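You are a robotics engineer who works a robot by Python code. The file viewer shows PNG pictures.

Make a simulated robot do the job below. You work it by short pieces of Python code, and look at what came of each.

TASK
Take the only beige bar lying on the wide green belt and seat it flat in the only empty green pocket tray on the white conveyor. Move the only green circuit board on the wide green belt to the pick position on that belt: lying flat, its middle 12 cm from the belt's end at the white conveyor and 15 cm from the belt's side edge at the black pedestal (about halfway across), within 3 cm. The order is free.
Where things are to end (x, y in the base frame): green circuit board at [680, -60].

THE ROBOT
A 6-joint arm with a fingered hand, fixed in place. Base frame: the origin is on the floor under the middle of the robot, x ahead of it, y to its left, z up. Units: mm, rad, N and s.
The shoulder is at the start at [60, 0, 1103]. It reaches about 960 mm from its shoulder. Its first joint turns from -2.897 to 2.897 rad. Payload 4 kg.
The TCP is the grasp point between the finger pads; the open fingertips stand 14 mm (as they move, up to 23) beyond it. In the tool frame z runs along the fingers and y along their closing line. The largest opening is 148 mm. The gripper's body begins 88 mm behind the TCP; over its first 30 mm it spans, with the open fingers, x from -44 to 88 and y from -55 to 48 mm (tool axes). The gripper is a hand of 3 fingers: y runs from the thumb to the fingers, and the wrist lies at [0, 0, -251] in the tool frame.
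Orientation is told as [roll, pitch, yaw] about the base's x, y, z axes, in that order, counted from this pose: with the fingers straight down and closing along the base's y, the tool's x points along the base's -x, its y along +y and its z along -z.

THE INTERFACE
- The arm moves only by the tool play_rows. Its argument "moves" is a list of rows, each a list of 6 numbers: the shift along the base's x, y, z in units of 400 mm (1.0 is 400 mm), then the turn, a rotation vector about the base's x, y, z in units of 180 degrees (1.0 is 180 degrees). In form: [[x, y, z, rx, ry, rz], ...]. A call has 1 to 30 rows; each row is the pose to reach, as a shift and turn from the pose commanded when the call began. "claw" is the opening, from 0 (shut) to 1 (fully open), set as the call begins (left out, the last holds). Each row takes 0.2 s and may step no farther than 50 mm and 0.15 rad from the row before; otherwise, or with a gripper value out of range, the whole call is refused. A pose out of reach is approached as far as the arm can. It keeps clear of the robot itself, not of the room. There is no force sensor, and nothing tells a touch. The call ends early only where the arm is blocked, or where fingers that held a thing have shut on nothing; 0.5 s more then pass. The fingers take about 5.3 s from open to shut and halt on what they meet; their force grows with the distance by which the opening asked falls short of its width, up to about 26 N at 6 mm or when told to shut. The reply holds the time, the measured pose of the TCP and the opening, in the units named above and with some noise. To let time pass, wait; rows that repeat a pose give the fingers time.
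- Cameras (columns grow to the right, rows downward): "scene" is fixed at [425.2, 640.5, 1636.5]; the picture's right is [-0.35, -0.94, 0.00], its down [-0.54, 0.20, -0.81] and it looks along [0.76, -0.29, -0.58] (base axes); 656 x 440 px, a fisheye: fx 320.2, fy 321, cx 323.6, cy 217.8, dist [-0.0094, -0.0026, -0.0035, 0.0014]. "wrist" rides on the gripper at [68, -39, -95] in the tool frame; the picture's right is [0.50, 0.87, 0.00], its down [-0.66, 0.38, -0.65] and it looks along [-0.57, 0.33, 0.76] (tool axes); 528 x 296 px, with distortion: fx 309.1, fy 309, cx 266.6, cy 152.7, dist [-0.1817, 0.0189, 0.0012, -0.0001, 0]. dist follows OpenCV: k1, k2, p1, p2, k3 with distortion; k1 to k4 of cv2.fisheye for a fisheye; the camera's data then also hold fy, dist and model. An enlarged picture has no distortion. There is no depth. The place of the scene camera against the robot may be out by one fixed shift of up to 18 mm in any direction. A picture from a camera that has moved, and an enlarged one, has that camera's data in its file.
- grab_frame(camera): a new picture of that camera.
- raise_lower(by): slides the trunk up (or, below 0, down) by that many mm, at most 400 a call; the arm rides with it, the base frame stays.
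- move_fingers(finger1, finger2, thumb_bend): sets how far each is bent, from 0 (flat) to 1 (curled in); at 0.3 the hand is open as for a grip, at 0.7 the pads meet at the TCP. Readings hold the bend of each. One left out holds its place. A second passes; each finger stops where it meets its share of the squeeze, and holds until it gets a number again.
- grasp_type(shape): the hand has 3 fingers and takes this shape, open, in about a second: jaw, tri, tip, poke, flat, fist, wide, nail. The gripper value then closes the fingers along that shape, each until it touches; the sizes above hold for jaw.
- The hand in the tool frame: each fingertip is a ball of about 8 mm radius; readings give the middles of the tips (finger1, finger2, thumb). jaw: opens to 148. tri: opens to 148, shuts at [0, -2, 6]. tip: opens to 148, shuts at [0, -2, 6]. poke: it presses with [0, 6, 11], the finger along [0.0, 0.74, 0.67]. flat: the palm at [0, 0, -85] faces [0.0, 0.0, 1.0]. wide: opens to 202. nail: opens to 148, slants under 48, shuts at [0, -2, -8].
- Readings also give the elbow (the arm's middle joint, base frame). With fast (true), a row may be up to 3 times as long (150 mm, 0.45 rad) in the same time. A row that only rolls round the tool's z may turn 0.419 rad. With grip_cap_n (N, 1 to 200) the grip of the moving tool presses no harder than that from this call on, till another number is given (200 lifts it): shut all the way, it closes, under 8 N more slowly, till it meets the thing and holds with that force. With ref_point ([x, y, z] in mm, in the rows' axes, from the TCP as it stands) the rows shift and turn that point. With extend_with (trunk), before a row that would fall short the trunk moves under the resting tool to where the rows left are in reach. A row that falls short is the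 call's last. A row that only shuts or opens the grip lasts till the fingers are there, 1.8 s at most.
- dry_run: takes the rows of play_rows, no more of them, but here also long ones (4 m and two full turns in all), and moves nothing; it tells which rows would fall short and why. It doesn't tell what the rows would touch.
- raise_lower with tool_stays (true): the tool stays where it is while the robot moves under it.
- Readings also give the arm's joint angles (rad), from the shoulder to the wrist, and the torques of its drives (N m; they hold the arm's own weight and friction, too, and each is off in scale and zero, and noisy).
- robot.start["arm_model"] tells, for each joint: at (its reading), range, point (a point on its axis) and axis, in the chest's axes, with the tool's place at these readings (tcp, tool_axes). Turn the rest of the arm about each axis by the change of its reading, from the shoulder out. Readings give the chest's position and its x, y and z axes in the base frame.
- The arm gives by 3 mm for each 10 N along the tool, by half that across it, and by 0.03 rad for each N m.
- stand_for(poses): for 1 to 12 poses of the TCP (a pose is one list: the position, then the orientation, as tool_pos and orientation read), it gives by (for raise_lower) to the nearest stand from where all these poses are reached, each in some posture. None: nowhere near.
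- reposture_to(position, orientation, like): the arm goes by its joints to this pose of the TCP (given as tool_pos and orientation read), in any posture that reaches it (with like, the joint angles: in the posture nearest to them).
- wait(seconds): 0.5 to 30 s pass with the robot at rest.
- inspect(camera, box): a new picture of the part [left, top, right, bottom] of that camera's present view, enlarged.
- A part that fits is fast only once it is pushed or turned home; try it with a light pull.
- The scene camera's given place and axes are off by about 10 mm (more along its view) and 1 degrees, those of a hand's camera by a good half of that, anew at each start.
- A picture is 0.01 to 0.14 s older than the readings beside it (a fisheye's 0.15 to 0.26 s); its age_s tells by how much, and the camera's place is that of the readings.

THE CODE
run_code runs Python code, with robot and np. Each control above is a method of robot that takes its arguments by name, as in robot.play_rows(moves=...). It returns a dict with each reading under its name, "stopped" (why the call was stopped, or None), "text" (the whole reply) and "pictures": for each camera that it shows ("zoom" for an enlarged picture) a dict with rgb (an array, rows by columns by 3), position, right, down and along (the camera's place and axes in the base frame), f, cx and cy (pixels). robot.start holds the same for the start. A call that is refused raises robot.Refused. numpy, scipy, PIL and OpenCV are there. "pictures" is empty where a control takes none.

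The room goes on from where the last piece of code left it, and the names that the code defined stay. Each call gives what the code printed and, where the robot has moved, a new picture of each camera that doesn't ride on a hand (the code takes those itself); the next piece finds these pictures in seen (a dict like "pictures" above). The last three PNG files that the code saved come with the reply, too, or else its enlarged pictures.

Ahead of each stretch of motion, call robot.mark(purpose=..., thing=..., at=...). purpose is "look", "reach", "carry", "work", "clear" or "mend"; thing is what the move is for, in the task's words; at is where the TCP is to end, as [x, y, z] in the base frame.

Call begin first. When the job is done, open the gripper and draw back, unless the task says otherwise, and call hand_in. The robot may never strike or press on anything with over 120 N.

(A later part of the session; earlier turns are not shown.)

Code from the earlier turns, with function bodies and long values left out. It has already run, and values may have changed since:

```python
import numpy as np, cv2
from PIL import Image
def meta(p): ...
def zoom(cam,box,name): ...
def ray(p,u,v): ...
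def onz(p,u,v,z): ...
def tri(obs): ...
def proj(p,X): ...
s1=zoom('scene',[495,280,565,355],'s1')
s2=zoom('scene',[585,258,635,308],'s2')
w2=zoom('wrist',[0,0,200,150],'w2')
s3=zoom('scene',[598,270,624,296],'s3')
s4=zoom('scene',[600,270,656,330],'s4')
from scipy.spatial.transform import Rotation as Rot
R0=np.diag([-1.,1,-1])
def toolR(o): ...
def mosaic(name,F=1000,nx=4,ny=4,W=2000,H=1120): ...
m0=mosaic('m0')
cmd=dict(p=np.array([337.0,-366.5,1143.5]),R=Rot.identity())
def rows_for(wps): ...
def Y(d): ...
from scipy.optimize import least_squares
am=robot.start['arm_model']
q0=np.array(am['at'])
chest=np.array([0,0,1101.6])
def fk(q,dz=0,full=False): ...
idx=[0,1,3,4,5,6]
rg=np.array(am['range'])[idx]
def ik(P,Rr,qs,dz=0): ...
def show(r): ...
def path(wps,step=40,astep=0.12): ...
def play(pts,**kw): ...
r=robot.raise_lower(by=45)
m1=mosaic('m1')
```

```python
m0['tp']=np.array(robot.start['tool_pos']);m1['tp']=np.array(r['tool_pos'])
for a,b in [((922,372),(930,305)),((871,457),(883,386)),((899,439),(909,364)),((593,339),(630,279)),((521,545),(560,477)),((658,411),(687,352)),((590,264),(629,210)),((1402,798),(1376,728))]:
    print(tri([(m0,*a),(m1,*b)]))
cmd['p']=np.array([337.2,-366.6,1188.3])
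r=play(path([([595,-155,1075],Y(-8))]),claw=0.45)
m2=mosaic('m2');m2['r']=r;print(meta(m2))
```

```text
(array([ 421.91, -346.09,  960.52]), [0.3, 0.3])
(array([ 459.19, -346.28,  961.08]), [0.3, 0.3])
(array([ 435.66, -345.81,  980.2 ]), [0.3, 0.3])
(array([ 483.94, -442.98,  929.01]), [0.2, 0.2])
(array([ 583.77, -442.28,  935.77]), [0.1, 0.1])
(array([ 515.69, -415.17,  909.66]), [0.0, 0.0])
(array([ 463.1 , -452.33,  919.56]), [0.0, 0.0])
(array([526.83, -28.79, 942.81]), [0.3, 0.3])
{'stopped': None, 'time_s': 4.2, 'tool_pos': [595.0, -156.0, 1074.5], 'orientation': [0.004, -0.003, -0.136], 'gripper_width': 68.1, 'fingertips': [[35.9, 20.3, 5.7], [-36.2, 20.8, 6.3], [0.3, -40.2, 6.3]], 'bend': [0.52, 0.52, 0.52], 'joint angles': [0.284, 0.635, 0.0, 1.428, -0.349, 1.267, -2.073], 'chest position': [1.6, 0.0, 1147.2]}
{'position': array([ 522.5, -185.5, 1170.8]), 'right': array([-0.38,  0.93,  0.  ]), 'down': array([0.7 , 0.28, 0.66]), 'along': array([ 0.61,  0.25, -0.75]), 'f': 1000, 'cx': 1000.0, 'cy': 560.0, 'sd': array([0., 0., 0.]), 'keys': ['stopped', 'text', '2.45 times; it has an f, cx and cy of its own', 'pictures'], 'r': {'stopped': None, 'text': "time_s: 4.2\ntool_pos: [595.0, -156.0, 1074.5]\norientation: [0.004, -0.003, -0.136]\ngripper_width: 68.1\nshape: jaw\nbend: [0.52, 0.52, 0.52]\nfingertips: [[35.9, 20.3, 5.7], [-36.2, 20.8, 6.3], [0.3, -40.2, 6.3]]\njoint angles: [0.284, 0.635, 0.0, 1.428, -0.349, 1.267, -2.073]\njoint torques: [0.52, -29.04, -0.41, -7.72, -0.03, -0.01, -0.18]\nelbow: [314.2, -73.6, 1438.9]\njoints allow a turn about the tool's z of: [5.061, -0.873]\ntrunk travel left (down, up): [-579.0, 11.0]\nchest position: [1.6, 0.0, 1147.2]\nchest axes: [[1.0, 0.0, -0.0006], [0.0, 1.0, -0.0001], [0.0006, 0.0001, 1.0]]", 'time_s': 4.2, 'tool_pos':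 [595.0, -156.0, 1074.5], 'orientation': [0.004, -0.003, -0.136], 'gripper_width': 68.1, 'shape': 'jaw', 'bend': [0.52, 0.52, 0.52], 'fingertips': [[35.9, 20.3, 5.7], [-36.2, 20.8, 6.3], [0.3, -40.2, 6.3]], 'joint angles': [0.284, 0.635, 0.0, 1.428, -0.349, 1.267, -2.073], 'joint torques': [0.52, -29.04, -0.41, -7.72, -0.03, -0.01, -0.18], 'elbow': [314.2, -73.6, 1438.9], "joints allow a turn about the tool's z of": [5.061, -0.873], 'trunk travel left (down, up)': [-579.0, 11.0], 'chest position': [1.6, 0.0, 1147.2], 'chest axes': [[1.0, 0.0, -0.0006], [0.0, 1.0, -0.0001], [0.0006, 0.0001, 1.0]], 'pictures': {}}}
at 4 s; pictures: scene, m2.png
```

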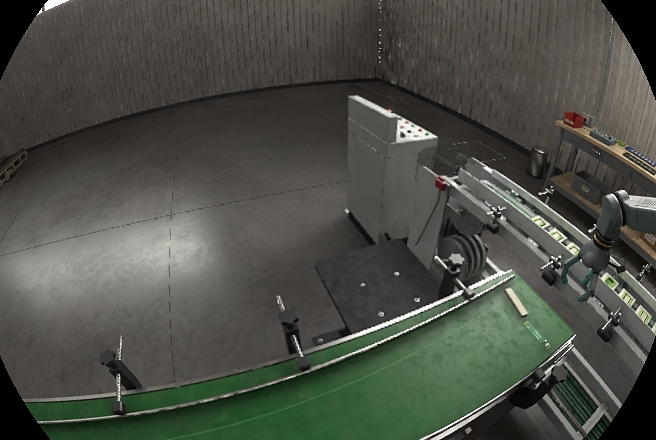

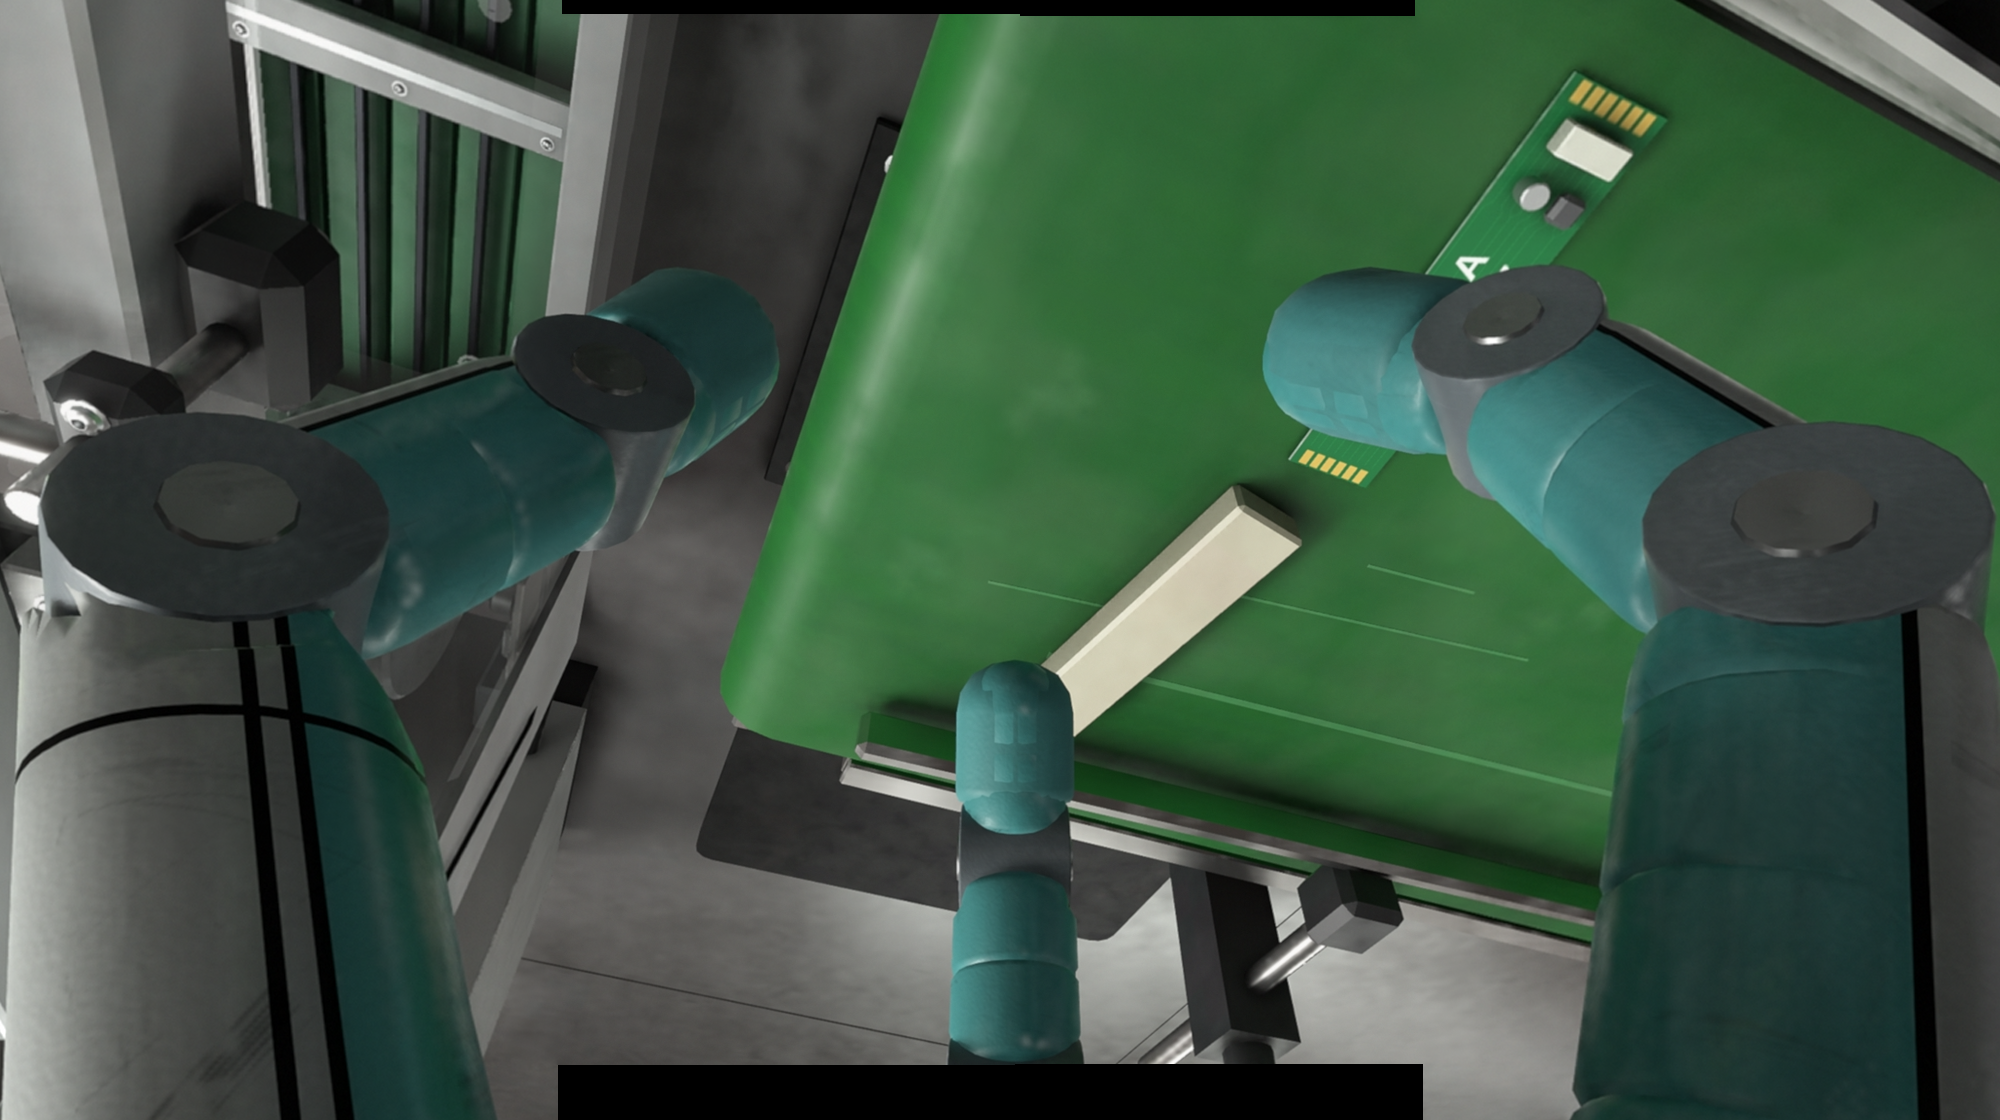

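```python
def meta(p): return {k:v for k,v in p.items() if k not in('rgb','r','keys')}
sh2=zoom('scene',[555,245,615,305],'sh2')
def crops(name,items,rad=30,sc=6,cols=5):
    T=[]
    for it in items:
        p,u,v=it[:3];u0,v0=int(round(u)),int(round(v))
        M=np.array([[sc,0,rad*sc-sc*u],[0,sc,rad*sc-sc*v]],float)
        c=cv2.warpAffine(p['rgb'],M,(2*rad*sc,2*rad*sc),flags=cv2.INTER_CUBIC)
        cv2.drawMarker(c,(rad*sc,rad*sc),(255,0,0),cv2.MARKER_CROSS,14,1)
        cv2.putText(c,f'{len(T)}: {u:.1f},{v:.1f}',(4,16),0,.5,(255,255,0),1);cv2.rectangle(c,(0,0),(2*rad*sc-1,2*rad*sc-1),(0,0,0),1);T.append(c)
    while len(T)%cols:T.append(np.zeros_like(T[0]))
    Image.fromarray(np.vstack([np.hstack(T[i:i+cols]) for i in range(0,len(T),cols)])).save(name+'.png')
OB={
'b1':[(s1,265,307),(m0,1226,887),(m1,1213,818),(m2,1290,460)],
'b2':[(s1,226,325),(m0,1259,900),(m1,1245,832),(m2,1366,488)],
'b3':[(s1,501,514),(m0,1365,784),(m1,1343,713),(m2,1576,72)],
'b4':[(s1,461,534),(m0,1402,798),(m1,1376,728),(m2,1668,118)],
'cap':[(s1,437,464),(m0,1345,821),(m1,1323,750),(m2,1535,197)],
'sc1':[(s1,150,297),(m0,1257,926),(m1,1245,859),(m2,1368,566)],
'sc2':[(s1,100,326),(m0,1311,940),(m1,1294,873),(m2,1474,593)],
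'sc3':[(s1,12,319),(m0,1337,968),(m1,1320,902),(m2,1528,660)],
'sc4':[(s1,208,156),(m2,989,582)],
}
crops('c',[o for k in ('b1','b2','b3','b4','cap') for o in OB[k]],rad=18,sc=8,cols=4)
for k,v in OB.items(): print(k,tri(v[1:]) if len(v)>2 else None)
```

```text
sh2 4.25 times; it has an f, cx and cy of its own (656, 656, 3) 1362.1 -1216.0 -22.6
b1 (array([645.82, -42.58, 932.88]), [1.0, 0.8, 1.3])
b2 (array([646.3 , -17.55, 933.6 ]), [0.3, 0.4, 0.1])
b3 (array([532.95, -44.38, 935.49]), [0.6, 0.6, 0.3])
b4 (array([533.17, -18.96, 935.  ]), [0.2, 1.0, 0.8])
cap (array([557.75, -36.52, 939.83]), [0.5, 0.6, 0.1])
sc1 (array([673.77,   4.78, 930.01]), [0.5, 0.9, 0.6])
sc2 (array([670.93,  43.93, 929.57]), [0.6, 0.8, 0.2])
sc3 (array([690.09,  83.05, 928.98]), [0.6, 0.9, 0.4])
sc4 None
at 4 s; pictures: sh2.png, c.png
```

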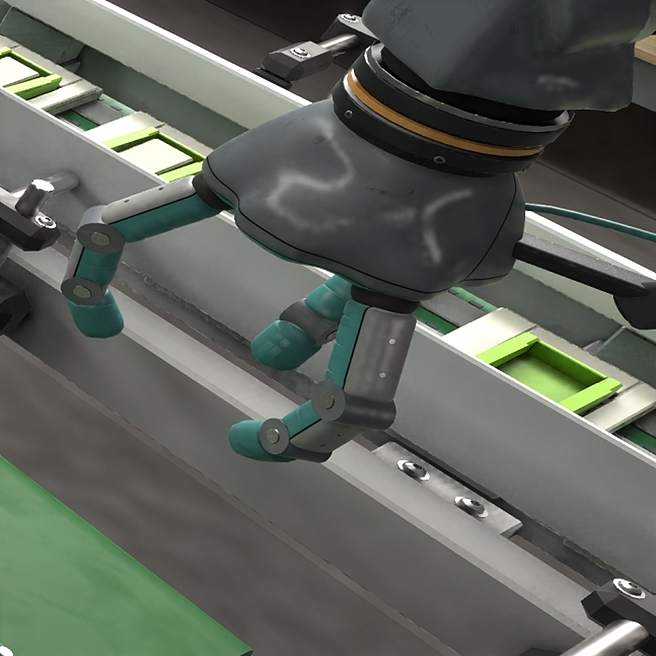

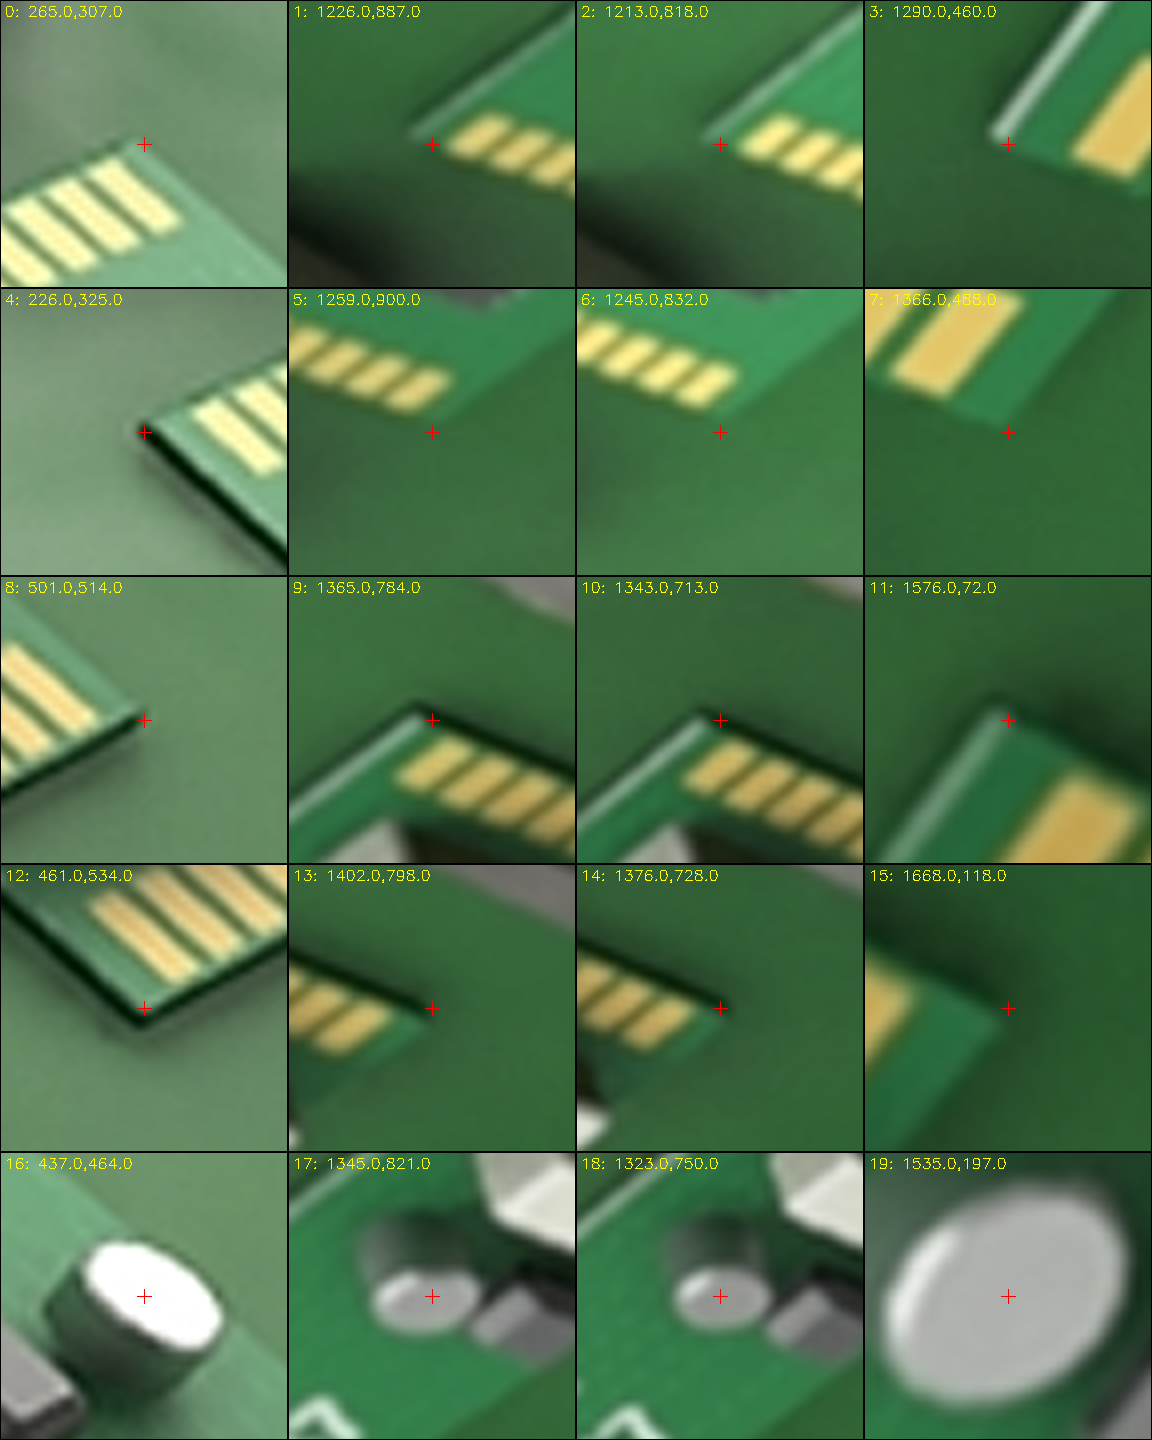

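```python
OB.update({
'b1':[(s1,264,306.3),(m0,1225,887),(m1,1212.3,818),(m2,1290,460)],
'b2':[(s1,226,323.7),(m0,1259,899.3),(m1,1245,830.6),(m2,1365.6,487.6)],
'b3':[(s1,500.3,512.5),(m0,1364.5,784.2),(m1,1342,713.4),(m2,1576,71.7)],
'b4':[(s1,460.5,534.7),(m0,1401.7,799.5),(m1,1377,729.3),(m2,1667.3,119.7)],
'cap':[(s1,438.2,464),(m0,1344.2,821.6),(m1,1323.2,750.2),(m2,1534.6,197)],
'scr1':[(m0,922,372),(m1,930,305),(s2,452,567)],
'scr2':[(m0,871,457),(m1,883,386),(s2,347,502)],
'post':[(m0,899,439),(m1,909,364),(s2,452,525)],
'scr3':[(m0,658,411),(m1,687,352),(s2,196,422)],
'scr4':[(m0,640,459),(m1,668,399),(s2,141,387)],
'fl1':[(m0,1191,506),(m1,1187,488)],'fl2':[(m0,799,583),(m1,803,566)],
'barc':[(m0,224,18),(s2,565,442)],
'barc2':[(m1,299,53),(s2,502,405)],
})
# nominal mount of wrist camera in the tool frame
def camR(p): return np.stack([p['right'],p['down'],p['along']],1)
Rt=toolR(m2['r']['orientation']);Rc_n=Rt.T@camR(m2);tc_n=Rt.T@(m2['position']-np.array(m2['r']['tool_pos']));print(np.round(Rc_n,4).tolist(),tc_n)
Rt=toolR(robot.start['orientation']);print(np.round(Rt.T@camR(m0),4).tolist(),Rt.T@(m0['position']-m0['tp']),Rt.T@(m1['position']-m1['tp']))
wt_=dict(position=tc_n,right=Rc_n[:,0],down=Rc_n[:,1],along=Rc_n[:,2],f=1000,cx=1000,cy=560)
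def drawtips(m,tips,cam,name):
    im=m['rgb'].copy()
    for T in tips:
        T=np.array(T);d=T-cam['position'];d/=np.linalg.norm(d);a=np.cross(d,[0,0,1]);a/=np.linalg.norm(a);b=np.cross(d,a)
        th=np.linspace(0,2*np.pi,60)[:,None];pts=proj(cam,T+8*(np.cos(th)*a+np.sin(th)*b))
        cv2.polylines(im,[pts.round().astype(np.int32)],True,(255,0,0),1)
    Image.fromarray(im).save(name+'.png')
drawtips(m0,robot.start['fingertips'],wt_,'t0');drawtips(m2,m2['r']['fingertips'],wt_,'t2')
```

```text
[[0.5004, -0.6554, -0.5658], [0.8658, 0.3796, 0.3259], [0.0012, -0.653, 0.7574]] [ 67.54 -38.67 -96.66]
[[0.4999, -0.6547, -0.567], [0.8661, 0.3769, 0.3284], [-0.0013, -0.6552, 0.7555]] [ 67.66 -39.06 -94.66] [ 66.96 -39.16 -95.06]
at 4 s; pictures: t0.png, t2.png
```

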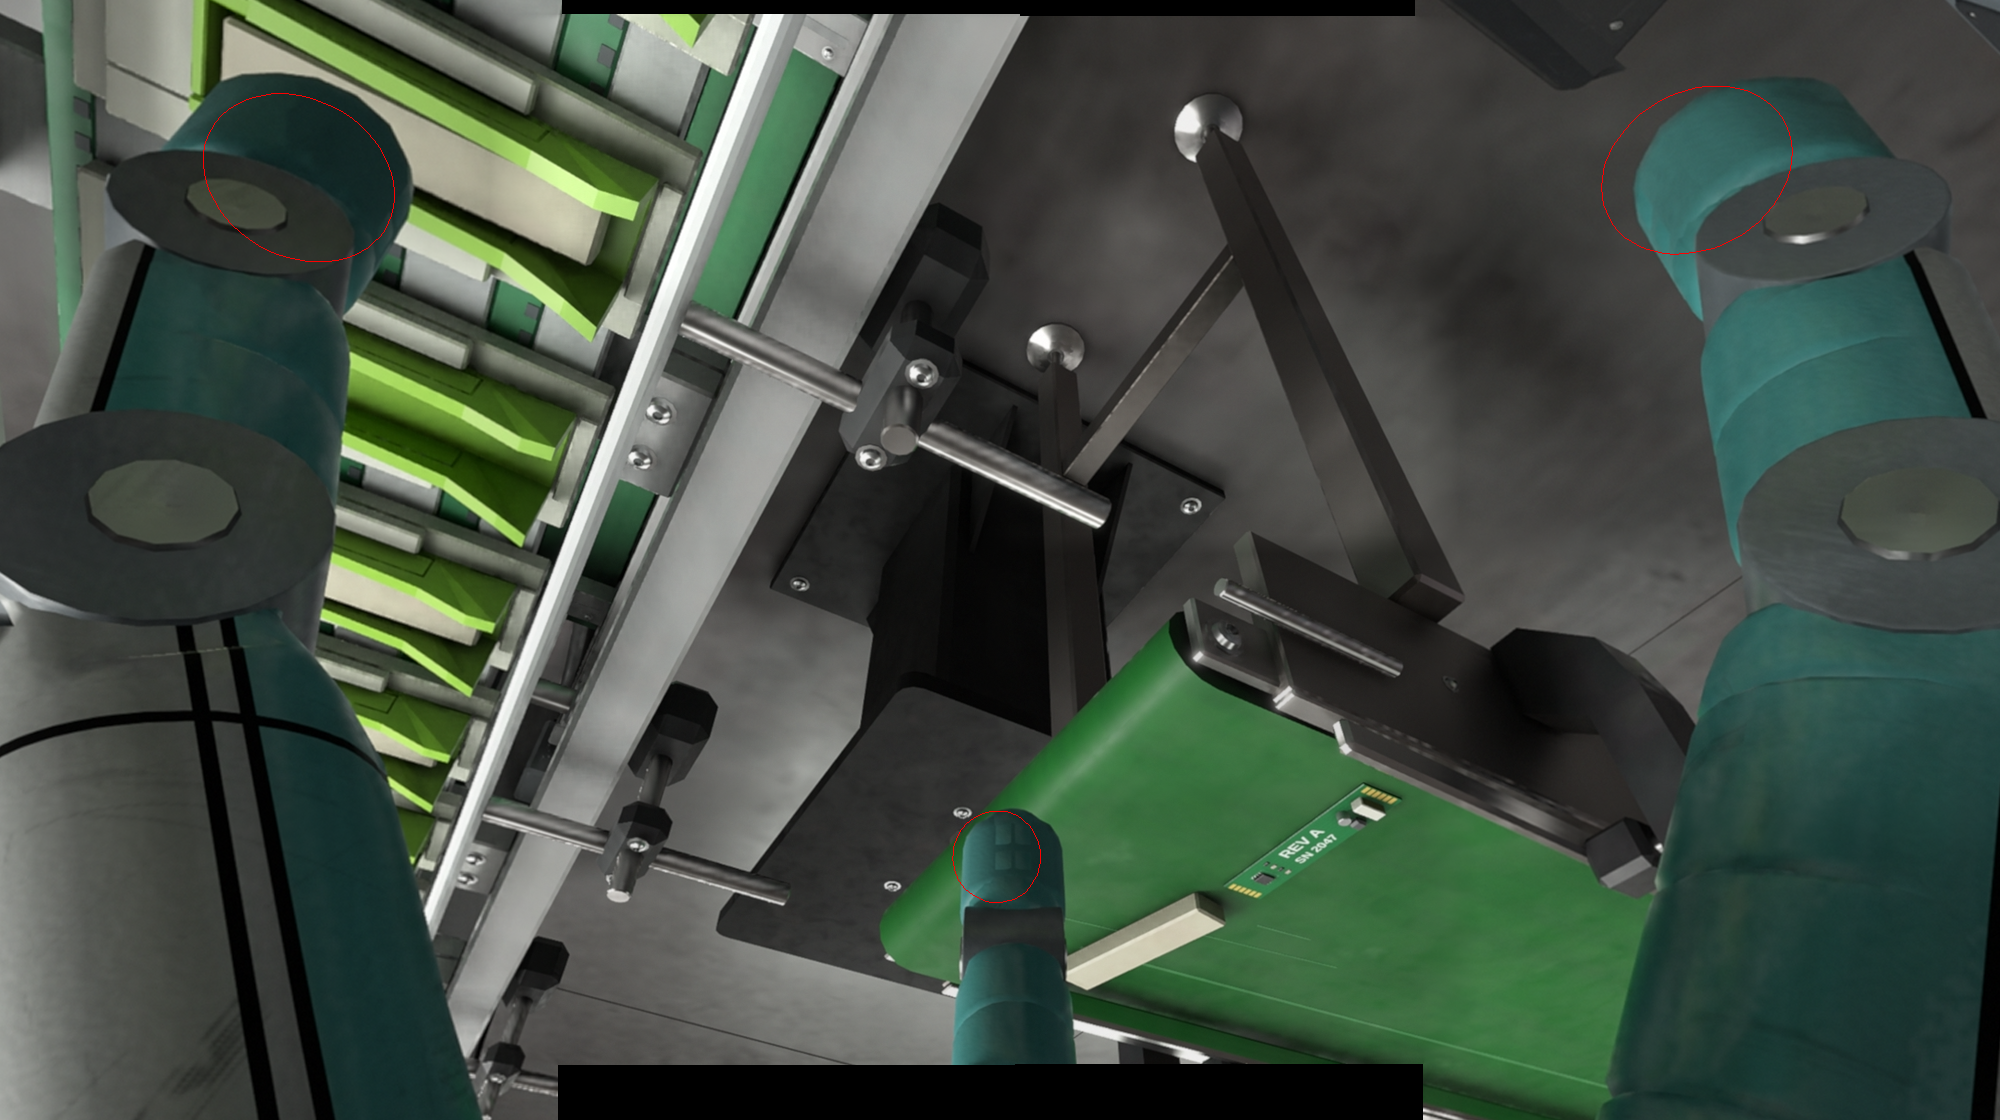

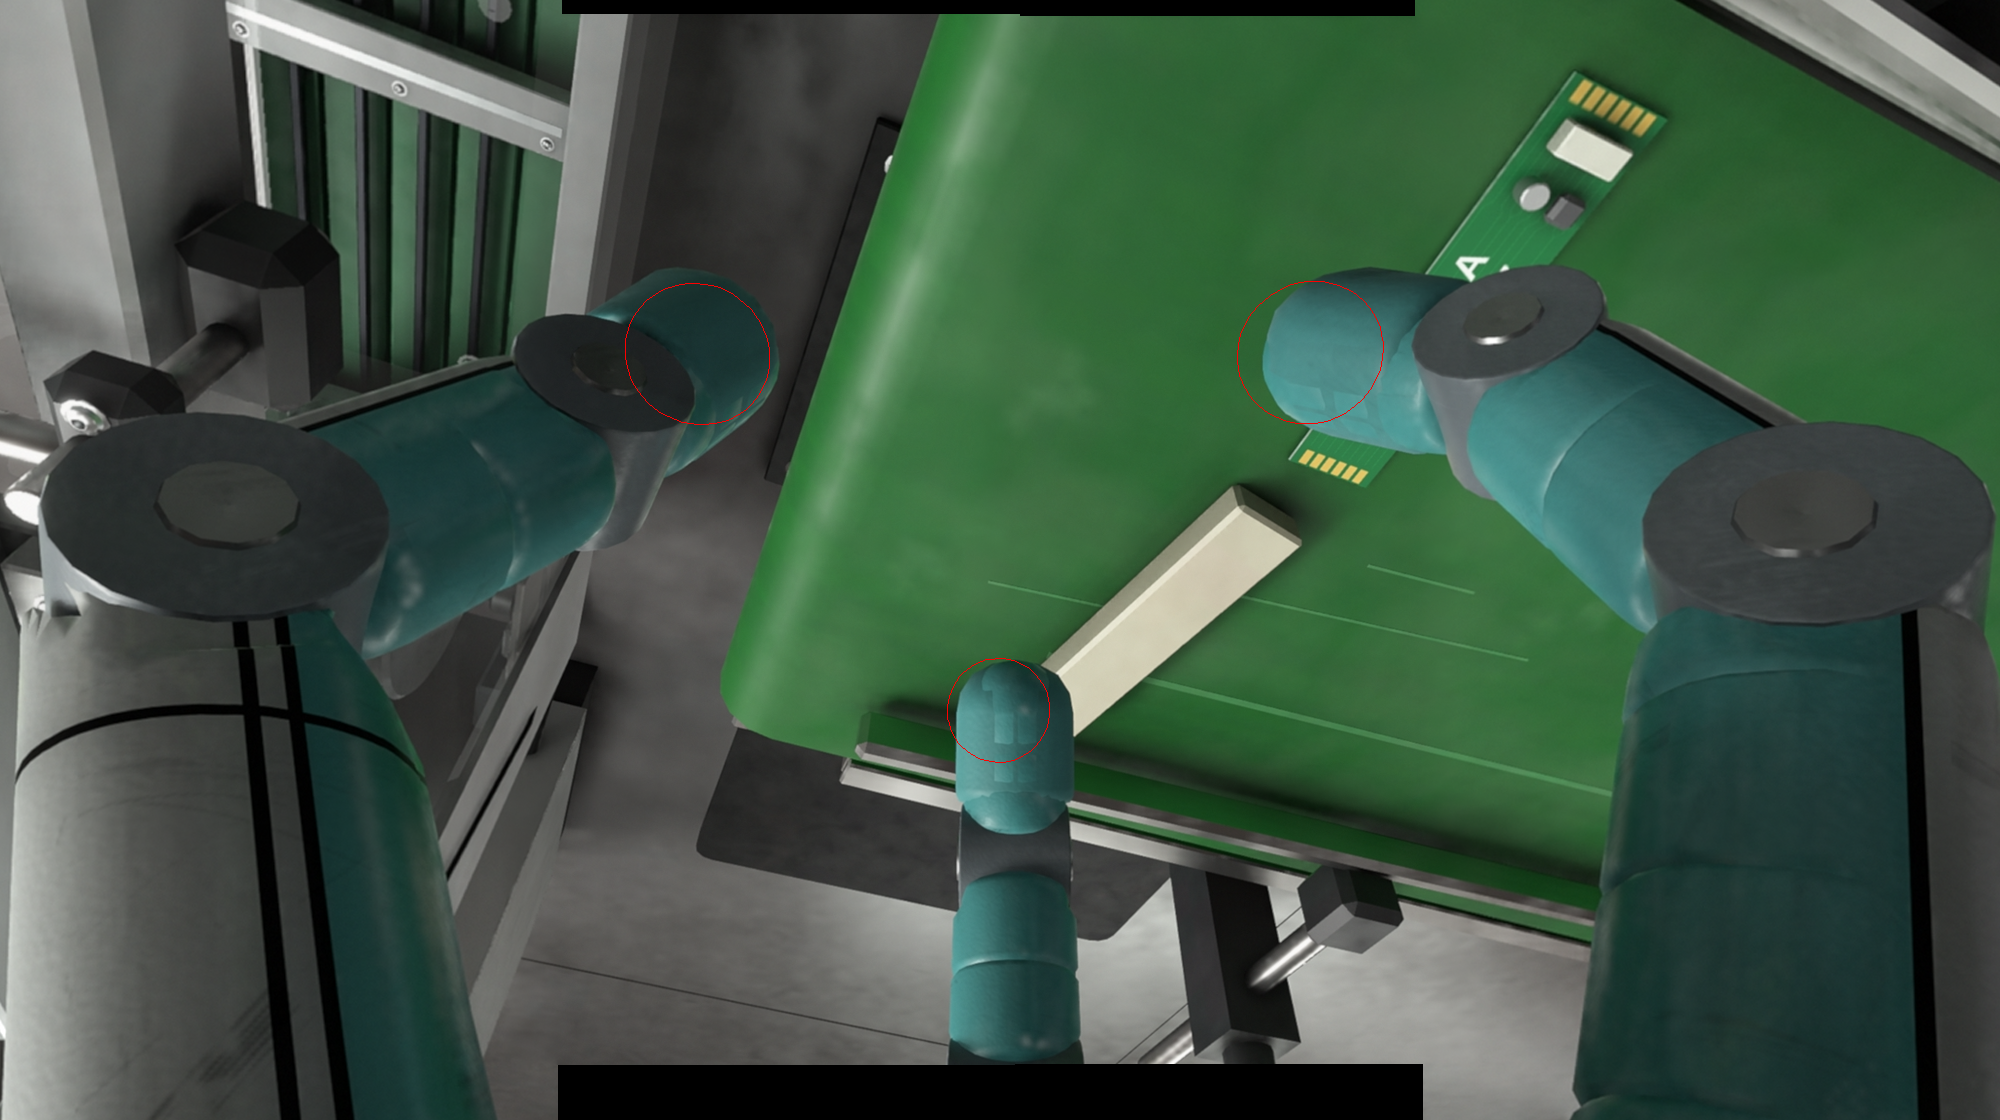

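```python
tc_n=np.array([67.6,-39.0,-95.2]);al=np.array([-0.5665,0.3271,0.7564]);al/=np.linalg.norm(al);ri=np.array([.5,.8660,0]);ri/=np.linalg.norm(ri);Rc_n=Rot.from_matrix(np.stack([ri,np.cross(al,ri),al],1)).as_matrix()
m0['r']=robot.start;m1['r']=dict(tool_pos=m1['tp'],orientation=[-0.001,0,-0.001])
def toolpose(m):
    Ra=camR(m)@Rc_n.T;Rb=toolR(m['r']['orientation']);R=Rot.from_matrix([Ra,Rb]).mean().as_matrix()
    return (m['position']-R@tc_n+np.array(m['r']['tool_pos']))/2,R
VW=[m0,m1,m2]
RAD={'t':np.array([0,-1.,0]),'1':np.array([.866,.5,0]),'2':np.array([-.866,.5,0])}
# (view, picture, finger, side normal, joint, u, v)
CAP=[(m0,m0,'t',[1,0,0],0,163.5,501),(m0,m0,'t',[1,0,0],1,237,203),(m0,m0,'1',[.5,-.866,0],0,1919,510),(m0,m0,'1',[.5,-.866,0],1,1816,211),
(m2,m2,'t',[1,0,0],0,228,502),(m2,m2,'t',[1,0,0],1,608,367),(m2,m2,'1',[.5,-.866,0],0,1805,510),(m2,m2,'1',[.5,-.866,0],1,1504,315),
(m2,sh2,'2',[.5,.866,0],0,100,240),(m2,sh2,'2',[.5,.866,0],1,82,293),(m2,sh2,'1',[-.5,.866,0],0,326,403),(m2,sh2,'1',[-.5,.866,0],1,273,437)]
TIP=[(m0,m0,1,1012.5,859,4),(m2,m2,1,1014.5,715,4),(m2,m2,2,700,347,8),(m2,m2,0,1342,350,8),(m0,m0,2,310,168,10),(m0,m0,0,1740,172,10),(m2,sh2,1,104,320,2.5),(m2,sh2,0,247,437,2.5),(m2,sh2,2,271,351,2.5)]
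EXTRA=[lambda X:[(X[k][2]-X['b1'][2])/.15 for k in('b2','b3','b4')]+[(X[k][2]-X['b1'][2]+1.2)/.5 for k in('sc1','sc2','sc3','sc4')]]
def vi(m): return next((i for i,v in enumerate(VW) if v is m),None)
def pin(p,o,R,X):
    c=R.T@(X-o);return np.array([p['f']*c[0]/c[2]+p['cx'],p['f']*c[1]/c[2]+p['cy']])
def bundle(verbose=True):
    global XS,MOUNT,SC,CP
    keys=list(OB);nv=len(VW);TP=[toolpose(m) for m in VW];cv_=sorted({vi(c[0]) for c in CAP})
    x0=np.r_[np.zeros(12+6*nv),np.concatenate([tri(OB[k])[0] for k in keys]),9,9,[78,-40,55,-10]*len(cv_)]
    def un(x):
        tc=tc_n+x[:3];Rc=Rot.from_rotvec(x[3:6]/100).as_matrix()@Rc_n
        sc=(s1['position']+x[6:9],Rot.from_rotvec(x[9:12]/100).as_matrix()@camR(s1))
        d=x[12:12+6*nv].reshape(nv,6);T=[(TP[i][0]+d[i,:3],Rot.from_rotvec(d[i,3:]/100).as_matrix()@TP[i][1]) for i in range(nv)]
        n=12+6*nv;X=dict(zip(keys,x[n:n+3*len(keys)].reshape(-1,3)));n+=3*len(keys)
        return tc,Rc,sc,d,T,X,x[n:n+2],dict(zip(cv_,x[n+2:].reshape(-1,2,2)))
    def f(x,rep=False):
        tc,Rc,sc,d,T,X,h,J=un(x);C=[(p+R@tc,R@Rc) for p,R in T]
        cam=lambda p: C[vi(p)] if vi(p) is not None else sc
        r=[x[:3]/3.5,x[3:6]/.8,x[6:9]/14,x[9:12]/1.5,(d/[.5,.5,.5,.13,.13,.13]).ravel()]
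        for k in keys:
            e=[pin(p,*cam(p),X[k])-[u,v] for p,u,v in OB[k]];r+=e
            if rep: print(k,X[k],np.round(np.linalg.norm(e,axis=1),1))
        E=[]
        for m,p,fi,nn,j,u,v in CAP:
            i=vi(m);P=RAD[fi]*J[i][j,0]+[0,0,J[i][j,1]]+np.array(nn)*h[j];e=pin(p,*cam(p),T[i][0]+T[i][1]@P)-[u,v];E.append(e);r.append(e/((3 if j==0 else 10) if p is m else 1.5))
        for m,p,fi,u,v,s in TIP:
            i=vi(m);e=pin(p,*cam(p),T[i][0]+T[i][1]@np.array(m['r']['fingertips'][fi]))-[u,v];E.append(e);r.append(e/s)
        if rep: print(np.round(E,0).tolist())
        for g in EXTRA:r.append(g(X))
        return np.concatenate(r)
    s=least_squares(f,x0,loss='soft_l1',f_scale=2);tc,Rc,SC,d,T,XS,h,CP=un(s.x);MOUNT=(tc,Rc)
    if verbose: f(s.x,True)
    sd=np.sqrt(np.diag(np.linalg.pinv(s.jac.T@s.jac)))
    print('mount',s.x[:6],sd[:6],'\nscene',s.x[6:12],'\nposes',d,'\ncaps',h,CP,'sd b1',sd[12+6*nv:15+6*nv],'cost',s.cost)
    for m,(p,R) in zip(VW,T): m['T']=(p,R)
def C(p):
    o,R=(p['T'][0]+p['T'][1]@MOUNT[0],p['T'][1]@MOUNT[1]) if 'T' in p else SC
    return dict(p,position=o,right=R[:,0],down=R[:,1],along=R[:,2])
bundle()
```

```text
b1 [644.25 -51.22 941.19] [0.8 0.7 0.3 0.1]
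b2 [644.55 -25.93 941.17] [0.5 0.8 0.6 0.7]
b3 [534.88 -51.44 941.2 ] [0.9 0.6 0.7 0.8]
b4 [535.03 -25.95 941.16] [1.2 0.4 0.4 0.5]
cap [558.66 -43.95 946.29] [0.8 0.1 0.3 0.5]
sc1 [669.9   -6.07 939.94] [1.1 0.9 0.9 0.3]
sc2 [666.82  31.47 939.98] [0.2 0.3 0.5 0.2]
sc3 [685.13  68.86 939.99] [1.6 0.1 0.  0.9]
sc4 [ 720.55 -111.35  940.08] [0.1 0.1]
scr1 [ 426.13 -348.47  961.14] [0.9 0.2 1.7]
scr2 [ 464.05 -348.49  961.12] [0.5 0.3 0.7]
post [ 438.23 -348.49  982.8 ] [0.2 1.  1.1]
scr3 [ 525.76 -418.15  904.51] [0.3 1.5 2.5]
scr4 [ 551.92 -417.69  905.12] [0.5 0.5 2. ]
fl1 [933.83 292.35  67.29] [0. 0.]
fl2 [1479.61 -128.02  -44.63] [0.1 0.1]
barc [ 440.86 -561.93  928.62] [0.9 2.8]
barc2 [ 465.4  -562.23  928.82] [0.6 1.3]
[[-6.0, 1.0], [2.0, 2.0], [-6.0, -1.0], [2.0, -2.0], [24.0, 1.0], [-50.0, -42.0], [9.0, -1.0], [-14.0, 13.0], [-1.0, -1.0], [1.0, 1.0], [1.0, -1.0], [0.0, 0.0], [-2.0, -1.0], [-0.0, -1.0], [16.0, 13.0], [-8.0, 11.0], [8.0, 17.0], [-10.0, 7.0], [-3.0, 1.0], [10.0, 1.0], [2.0, 3.0]]
mount [-0.06 -1.72  0.95  0.11 -1.21  0.07] [0.45 0.37 0.59 0.22 0.2  0.17] 
scene [ 13.07  -0.6  -10.67   1.81  -0.99  -0.93] 
poses [[ 0.4  -0.26 -0.01  0.02 -0.02 -0.03]
 [-0.03  0.21  0.15  0.01 -0.05 -0.04]
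 [-0.39  0.05 -0.12  0.    0.06  0.02]] 
caps [9.5  7.06] {0: array([[ 66.51, -46.94],
       [ 79.65, -12.7 ]]), 2: array([[ 62.6 , -44.47],
       [ 54.42,  -9.65]])} sd b1 [0.94 0.9  0.99] cost 71.7979873907695
at 4 s; pictures: none, as the robot has not moved
```

```python
print(tri([(C(s1),257,267),(C(m2),1242,505),(C(m0),1200,908)]),tri([(C(s1),215,275),(C(m2),1301,544),(C(m0),1225,921)]),tri([(C(s1),72,105),(C(m0),1085,990),(C(m1),1083,921)]))
print([onz(C(s1),*q,950) for q in [(108,100),(72,105),(257,267),(215,275)]])
print('rail',tri([(C(s1),128,30),(C(m2),858,750)]))
def box(c,ang,L,W,H,Rm=None):
    Rm=Y(ang).as_matrix() if Rm is None else Rm
    return np.array([np.array(c)+Rm@[sx*L/2,sy*W/2,sz*H/2] for sz in(-1,1) for sx,sy in((-1,-1),(1,-1),(1,1),(-1,1))])
ED=[(0,1),(1,2),(2,3),(3,0),(4,5),(5,6),(6,7),(7,4),(0,4),(1,5),(2,6),(3,7)]
def overlay(p,boxes,size=800,mar=25):
    P=[proj(C(p),b) for b in boxes];A=np.vstack(P);lo=A.min(0)-mar;hi=A.max(0)+mar;s=size/(hi-lo).max()
    im=cv2.warpAffine(p['rgb'],np.array([[s,0,-s*lo[0]],[0,s,-s*lo[1]]]),(size,size),flags=cv2.INTER_CUBIC)
    for q in P:
        q=((q-lo)*s*16).round().astype(int)
        for a,b in ED: cv2.line(im,tuple(map(int,q[a])),tuple(map(int,q[b])),(255,0,0),1,cv2.LINE_AA,4)
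    return im
c4=np.array([onz(C(s1),*q,950) for q in [(108,100),(72,105),(257,267),(215,275)]]);cc=c4.mean(0);d=c4[0]+c4[1]-c4[2]-c4[3];ang=np.degrees(np.arctan2(d[1],d[0]));print(cc,ang,np.linalg.norm(d)/2)
B=box([cc[0],cc[1],945],ang,110,25,10)
Image.fromarray(np.hstack([overlay(p,[B],660) for p in (s1,m0,m2)])).save('o.png')
```

```text
(array([657.93, -59.91, 950.05]), [0.6, 0.3, 0.6]) (array([663.39, -37.24, 949.38]), [0.2, 0.7, 0.6]) (array([768.91, -61.79, 950.9 ]), [0.1, 0.8, 0.9])
[array([764.63, -84.37, 950.  ]), array([769.5 , -62.85, 950.  ]), array([658.5 , -60.36, 950.  ]), array([663.03, -36.81, 950.  ])]
rail (array([ 793.6 , -129.85,  959.01]), [0.3, 0.3])
[713.91 -61.1  950.  ] -13.247023079476758 109.20247640328668
at 4 s; pictures: o.png
```

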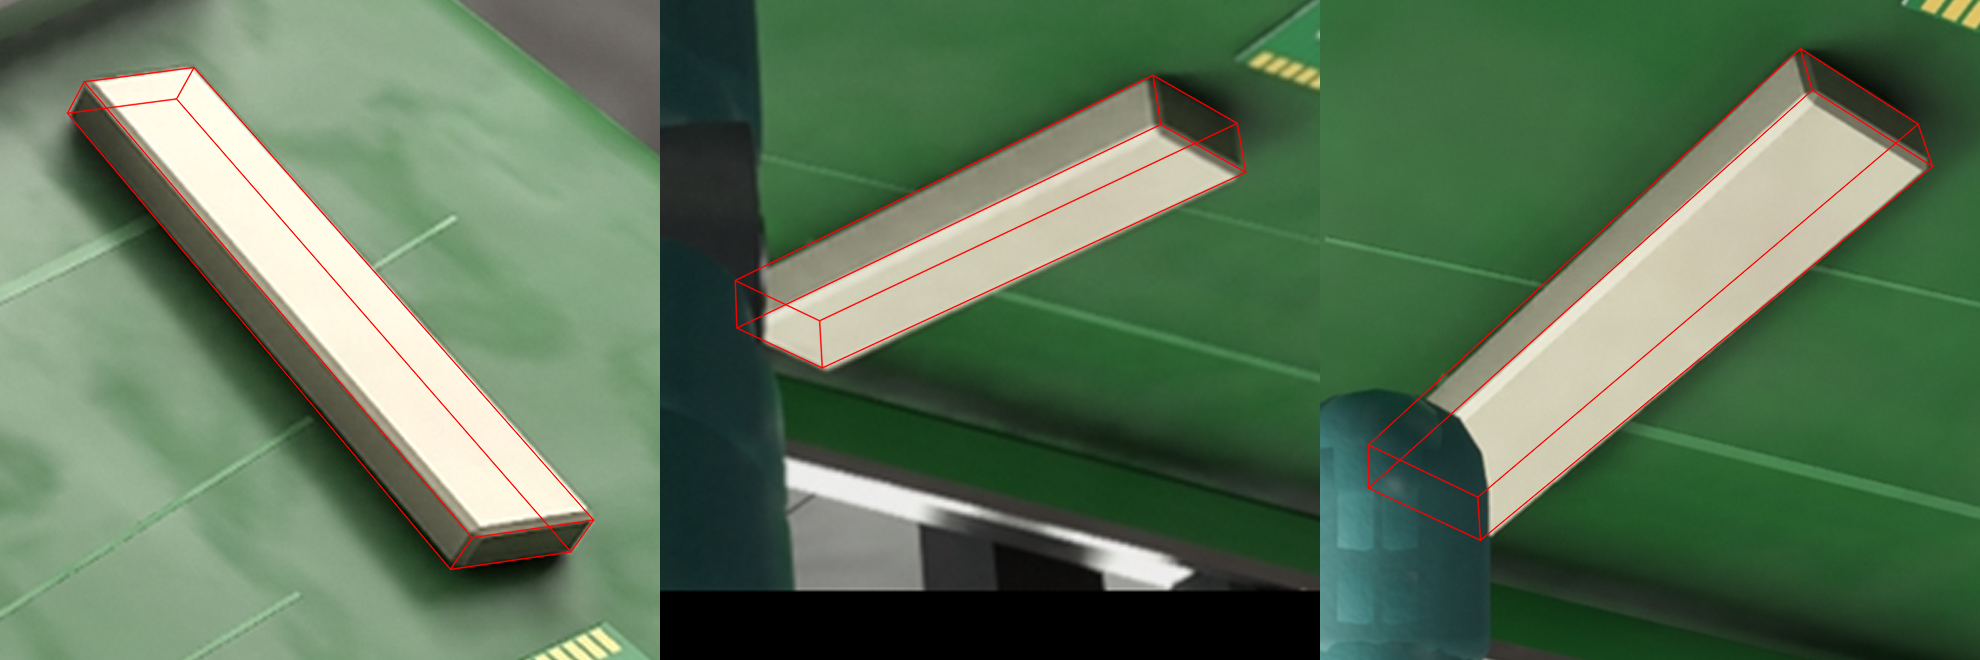

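```python
for z in (970,980,985,990,1000):
    print(z,'near rail inner',onz(C(m0),762,15,z)[:2],onz(C(m0),440,860,z)[:2],'outer',onz(C(m0),783,15,z)[:2],'scene inner',onz(C(s4),0,166,z)[:2],onz(C(s4),656,537,z)[:2],'\n   far outer',onz(C(s4),0,56,z)[:2],onz(C(s4),656,381,z)[:2],'far inner',onz(C(s4),656,393,z)[:2],onz(C(w2),30,0,z)[:2],onz(C(w2),72,290,z)[:2])
print('bar +y end',onz(C(m1),629,210,929),onz(C(m0),590,264,929))
print('tray corner',tri([(C(s2),484,388),(C(m1),272,65)]),tri([(C(s2),484,388),(C(m0),191,107)]))
for z in (929,932,935): print(z,[onz(C(s3),*q,z) for q in [(228,228),(247,240),(377,310),(397,322),(168,287),(285,357)]],[onz(C(m1),*q,z) for q in [(590,392),(560,477),(505,355),(490,412),(485,422)]])
crops('c',[(m1,330,50),(m1,620,190),(m1,540,410),(s2,520,430),(s2,270,300),(m0,250,50)],rad=110,sc=3,cols=3)
```

```text
970 near rail inner [ 352.23 -428.37] [ 783.06 -430.43] outer [ 349.69 -423.97] scene inner [ 592.55 -445.97] [ 272.84 -449.78] 
   far outer [ 674.67 -623.81] [ 309.59 -625.94] far inner [ 306.4  -610.67] [-288126.53 -119030.69] [1846.87 1492.35]
980 near rail inner [ 349.14 -427.58] [ 763.86 -429.56] outer [ 346.7  -423.35] scene inner [ 590.2  -429.41] [ 275.36 -433.16] 
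   far outer [ 671.07 -604.54] [ 311.55 -606.64] far inner [ 308.42 -591.6 ] [-283726.55 -117205.98] [1825.39 1479.35]
985 near rail inner [ 347.6  -427.19] [ 754.26 -429.13] outer [ 345.21 -423.04] scene inner [ 589.02 -421.13] [ 276.62 -424.86] 
   far outer [ 669.26 -594.91] [ 312.53 -596.99] far inner [ 309.42 -582.07] [-281526.56 -116293.62] [1814.65 1472.85]
990 near rail inner [ 346.05 -426.8 ] [ 744.67 -428.7 ] outer [ 343.71 -422.73] scene inner [ 587.85 -412.86] [ 277.88 -416.55] 
   far outer [ 667.46 -585.28] [ 313.51 -587.34] far inner [ 310.43 -572.54] [-279326.58 -115381.26] [1803.92 1466.36]
1000 near rail inner [ 342.97 -426.02] [ 725.47 -427.84] outer [ 340.72 -422.11] scene inner [ 585.49 -396.3 ] [ 280.4  -399.93] 
   far outer [ 663.86 -566.01] [ 315.48 -568.04] far inner [ 312.44 -553.47] [-274926.6  -113556.55] [1782.44 1453.36]
bar +y end [ 463.05 -453.71  929.  ] [ 462.48 -453.89  929.  ]
tray corner (array([ 474.72, -570.26,  927.46]), [0.2, 0.2]) (array([ 474.35, -570.54,  926.86]), [0.4, 0.4])
929 [array([ 578.6 , -567.98,  929.  ]), array([ 573.3 , -567.08,  929.  ]), array([ 541.08, -567.82,  929.  ]), array([ 536.02, -567.25,  929.  ]), array([ 572.  , -516.83,  929.  ]), array([ 541.94, -515.11,  929.  ])] [array([ 546.7 , -445.81,  929.  ]), array([ 597.03, -445.81,  929.  ]), array([ 546.61, -479.87,  929.  ]), array([ 577.58, -479.54,  929.  ]), array([ 583.81, -480.35,  929.  ])]
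932 [array([ 577.99, -562.78,  932.  ]), array([ 572.72, -561.89,  932.  ]), array([ 540.64, -562.62,  932.  ]), array([ 535.6 , -562.06,  932.  ]), array([ 571.43, -511.85,  932.  ]), array([ 541.5 , -510.13,  932.  ])] [array([ 544.35, -445.48,  932.  ]), array([ 594.25, -445.49,  932.  ]), array([ 544.26, -479.26,  932.  ]), array([ 574.97, -478.93,  932.  ]), array([ 581.14, -479.73,  932.  ])]
935 [array([ 577.39, -557.58,  935.  ]), array([ 572.14, -556.69,  935.  ]), array([ 540.2 , -557.42,  935.  ]), array([ 535.18, -556.86,  935.  ]), array([ 570.85, -506.87,  935.  ]), array([ 541.05, -505.16,  935.  ])] [array([ 542.  , -445.16,  935.  ]), array([ 591.48, -445.16,  935.  ]), array([ 541.91, -478.64,  935.  ]), array([ 572.35, -478.32,  935.  ]), array([ 578.47, -479.11,  935.  ])]
at 4 s; pictures: c.png
```

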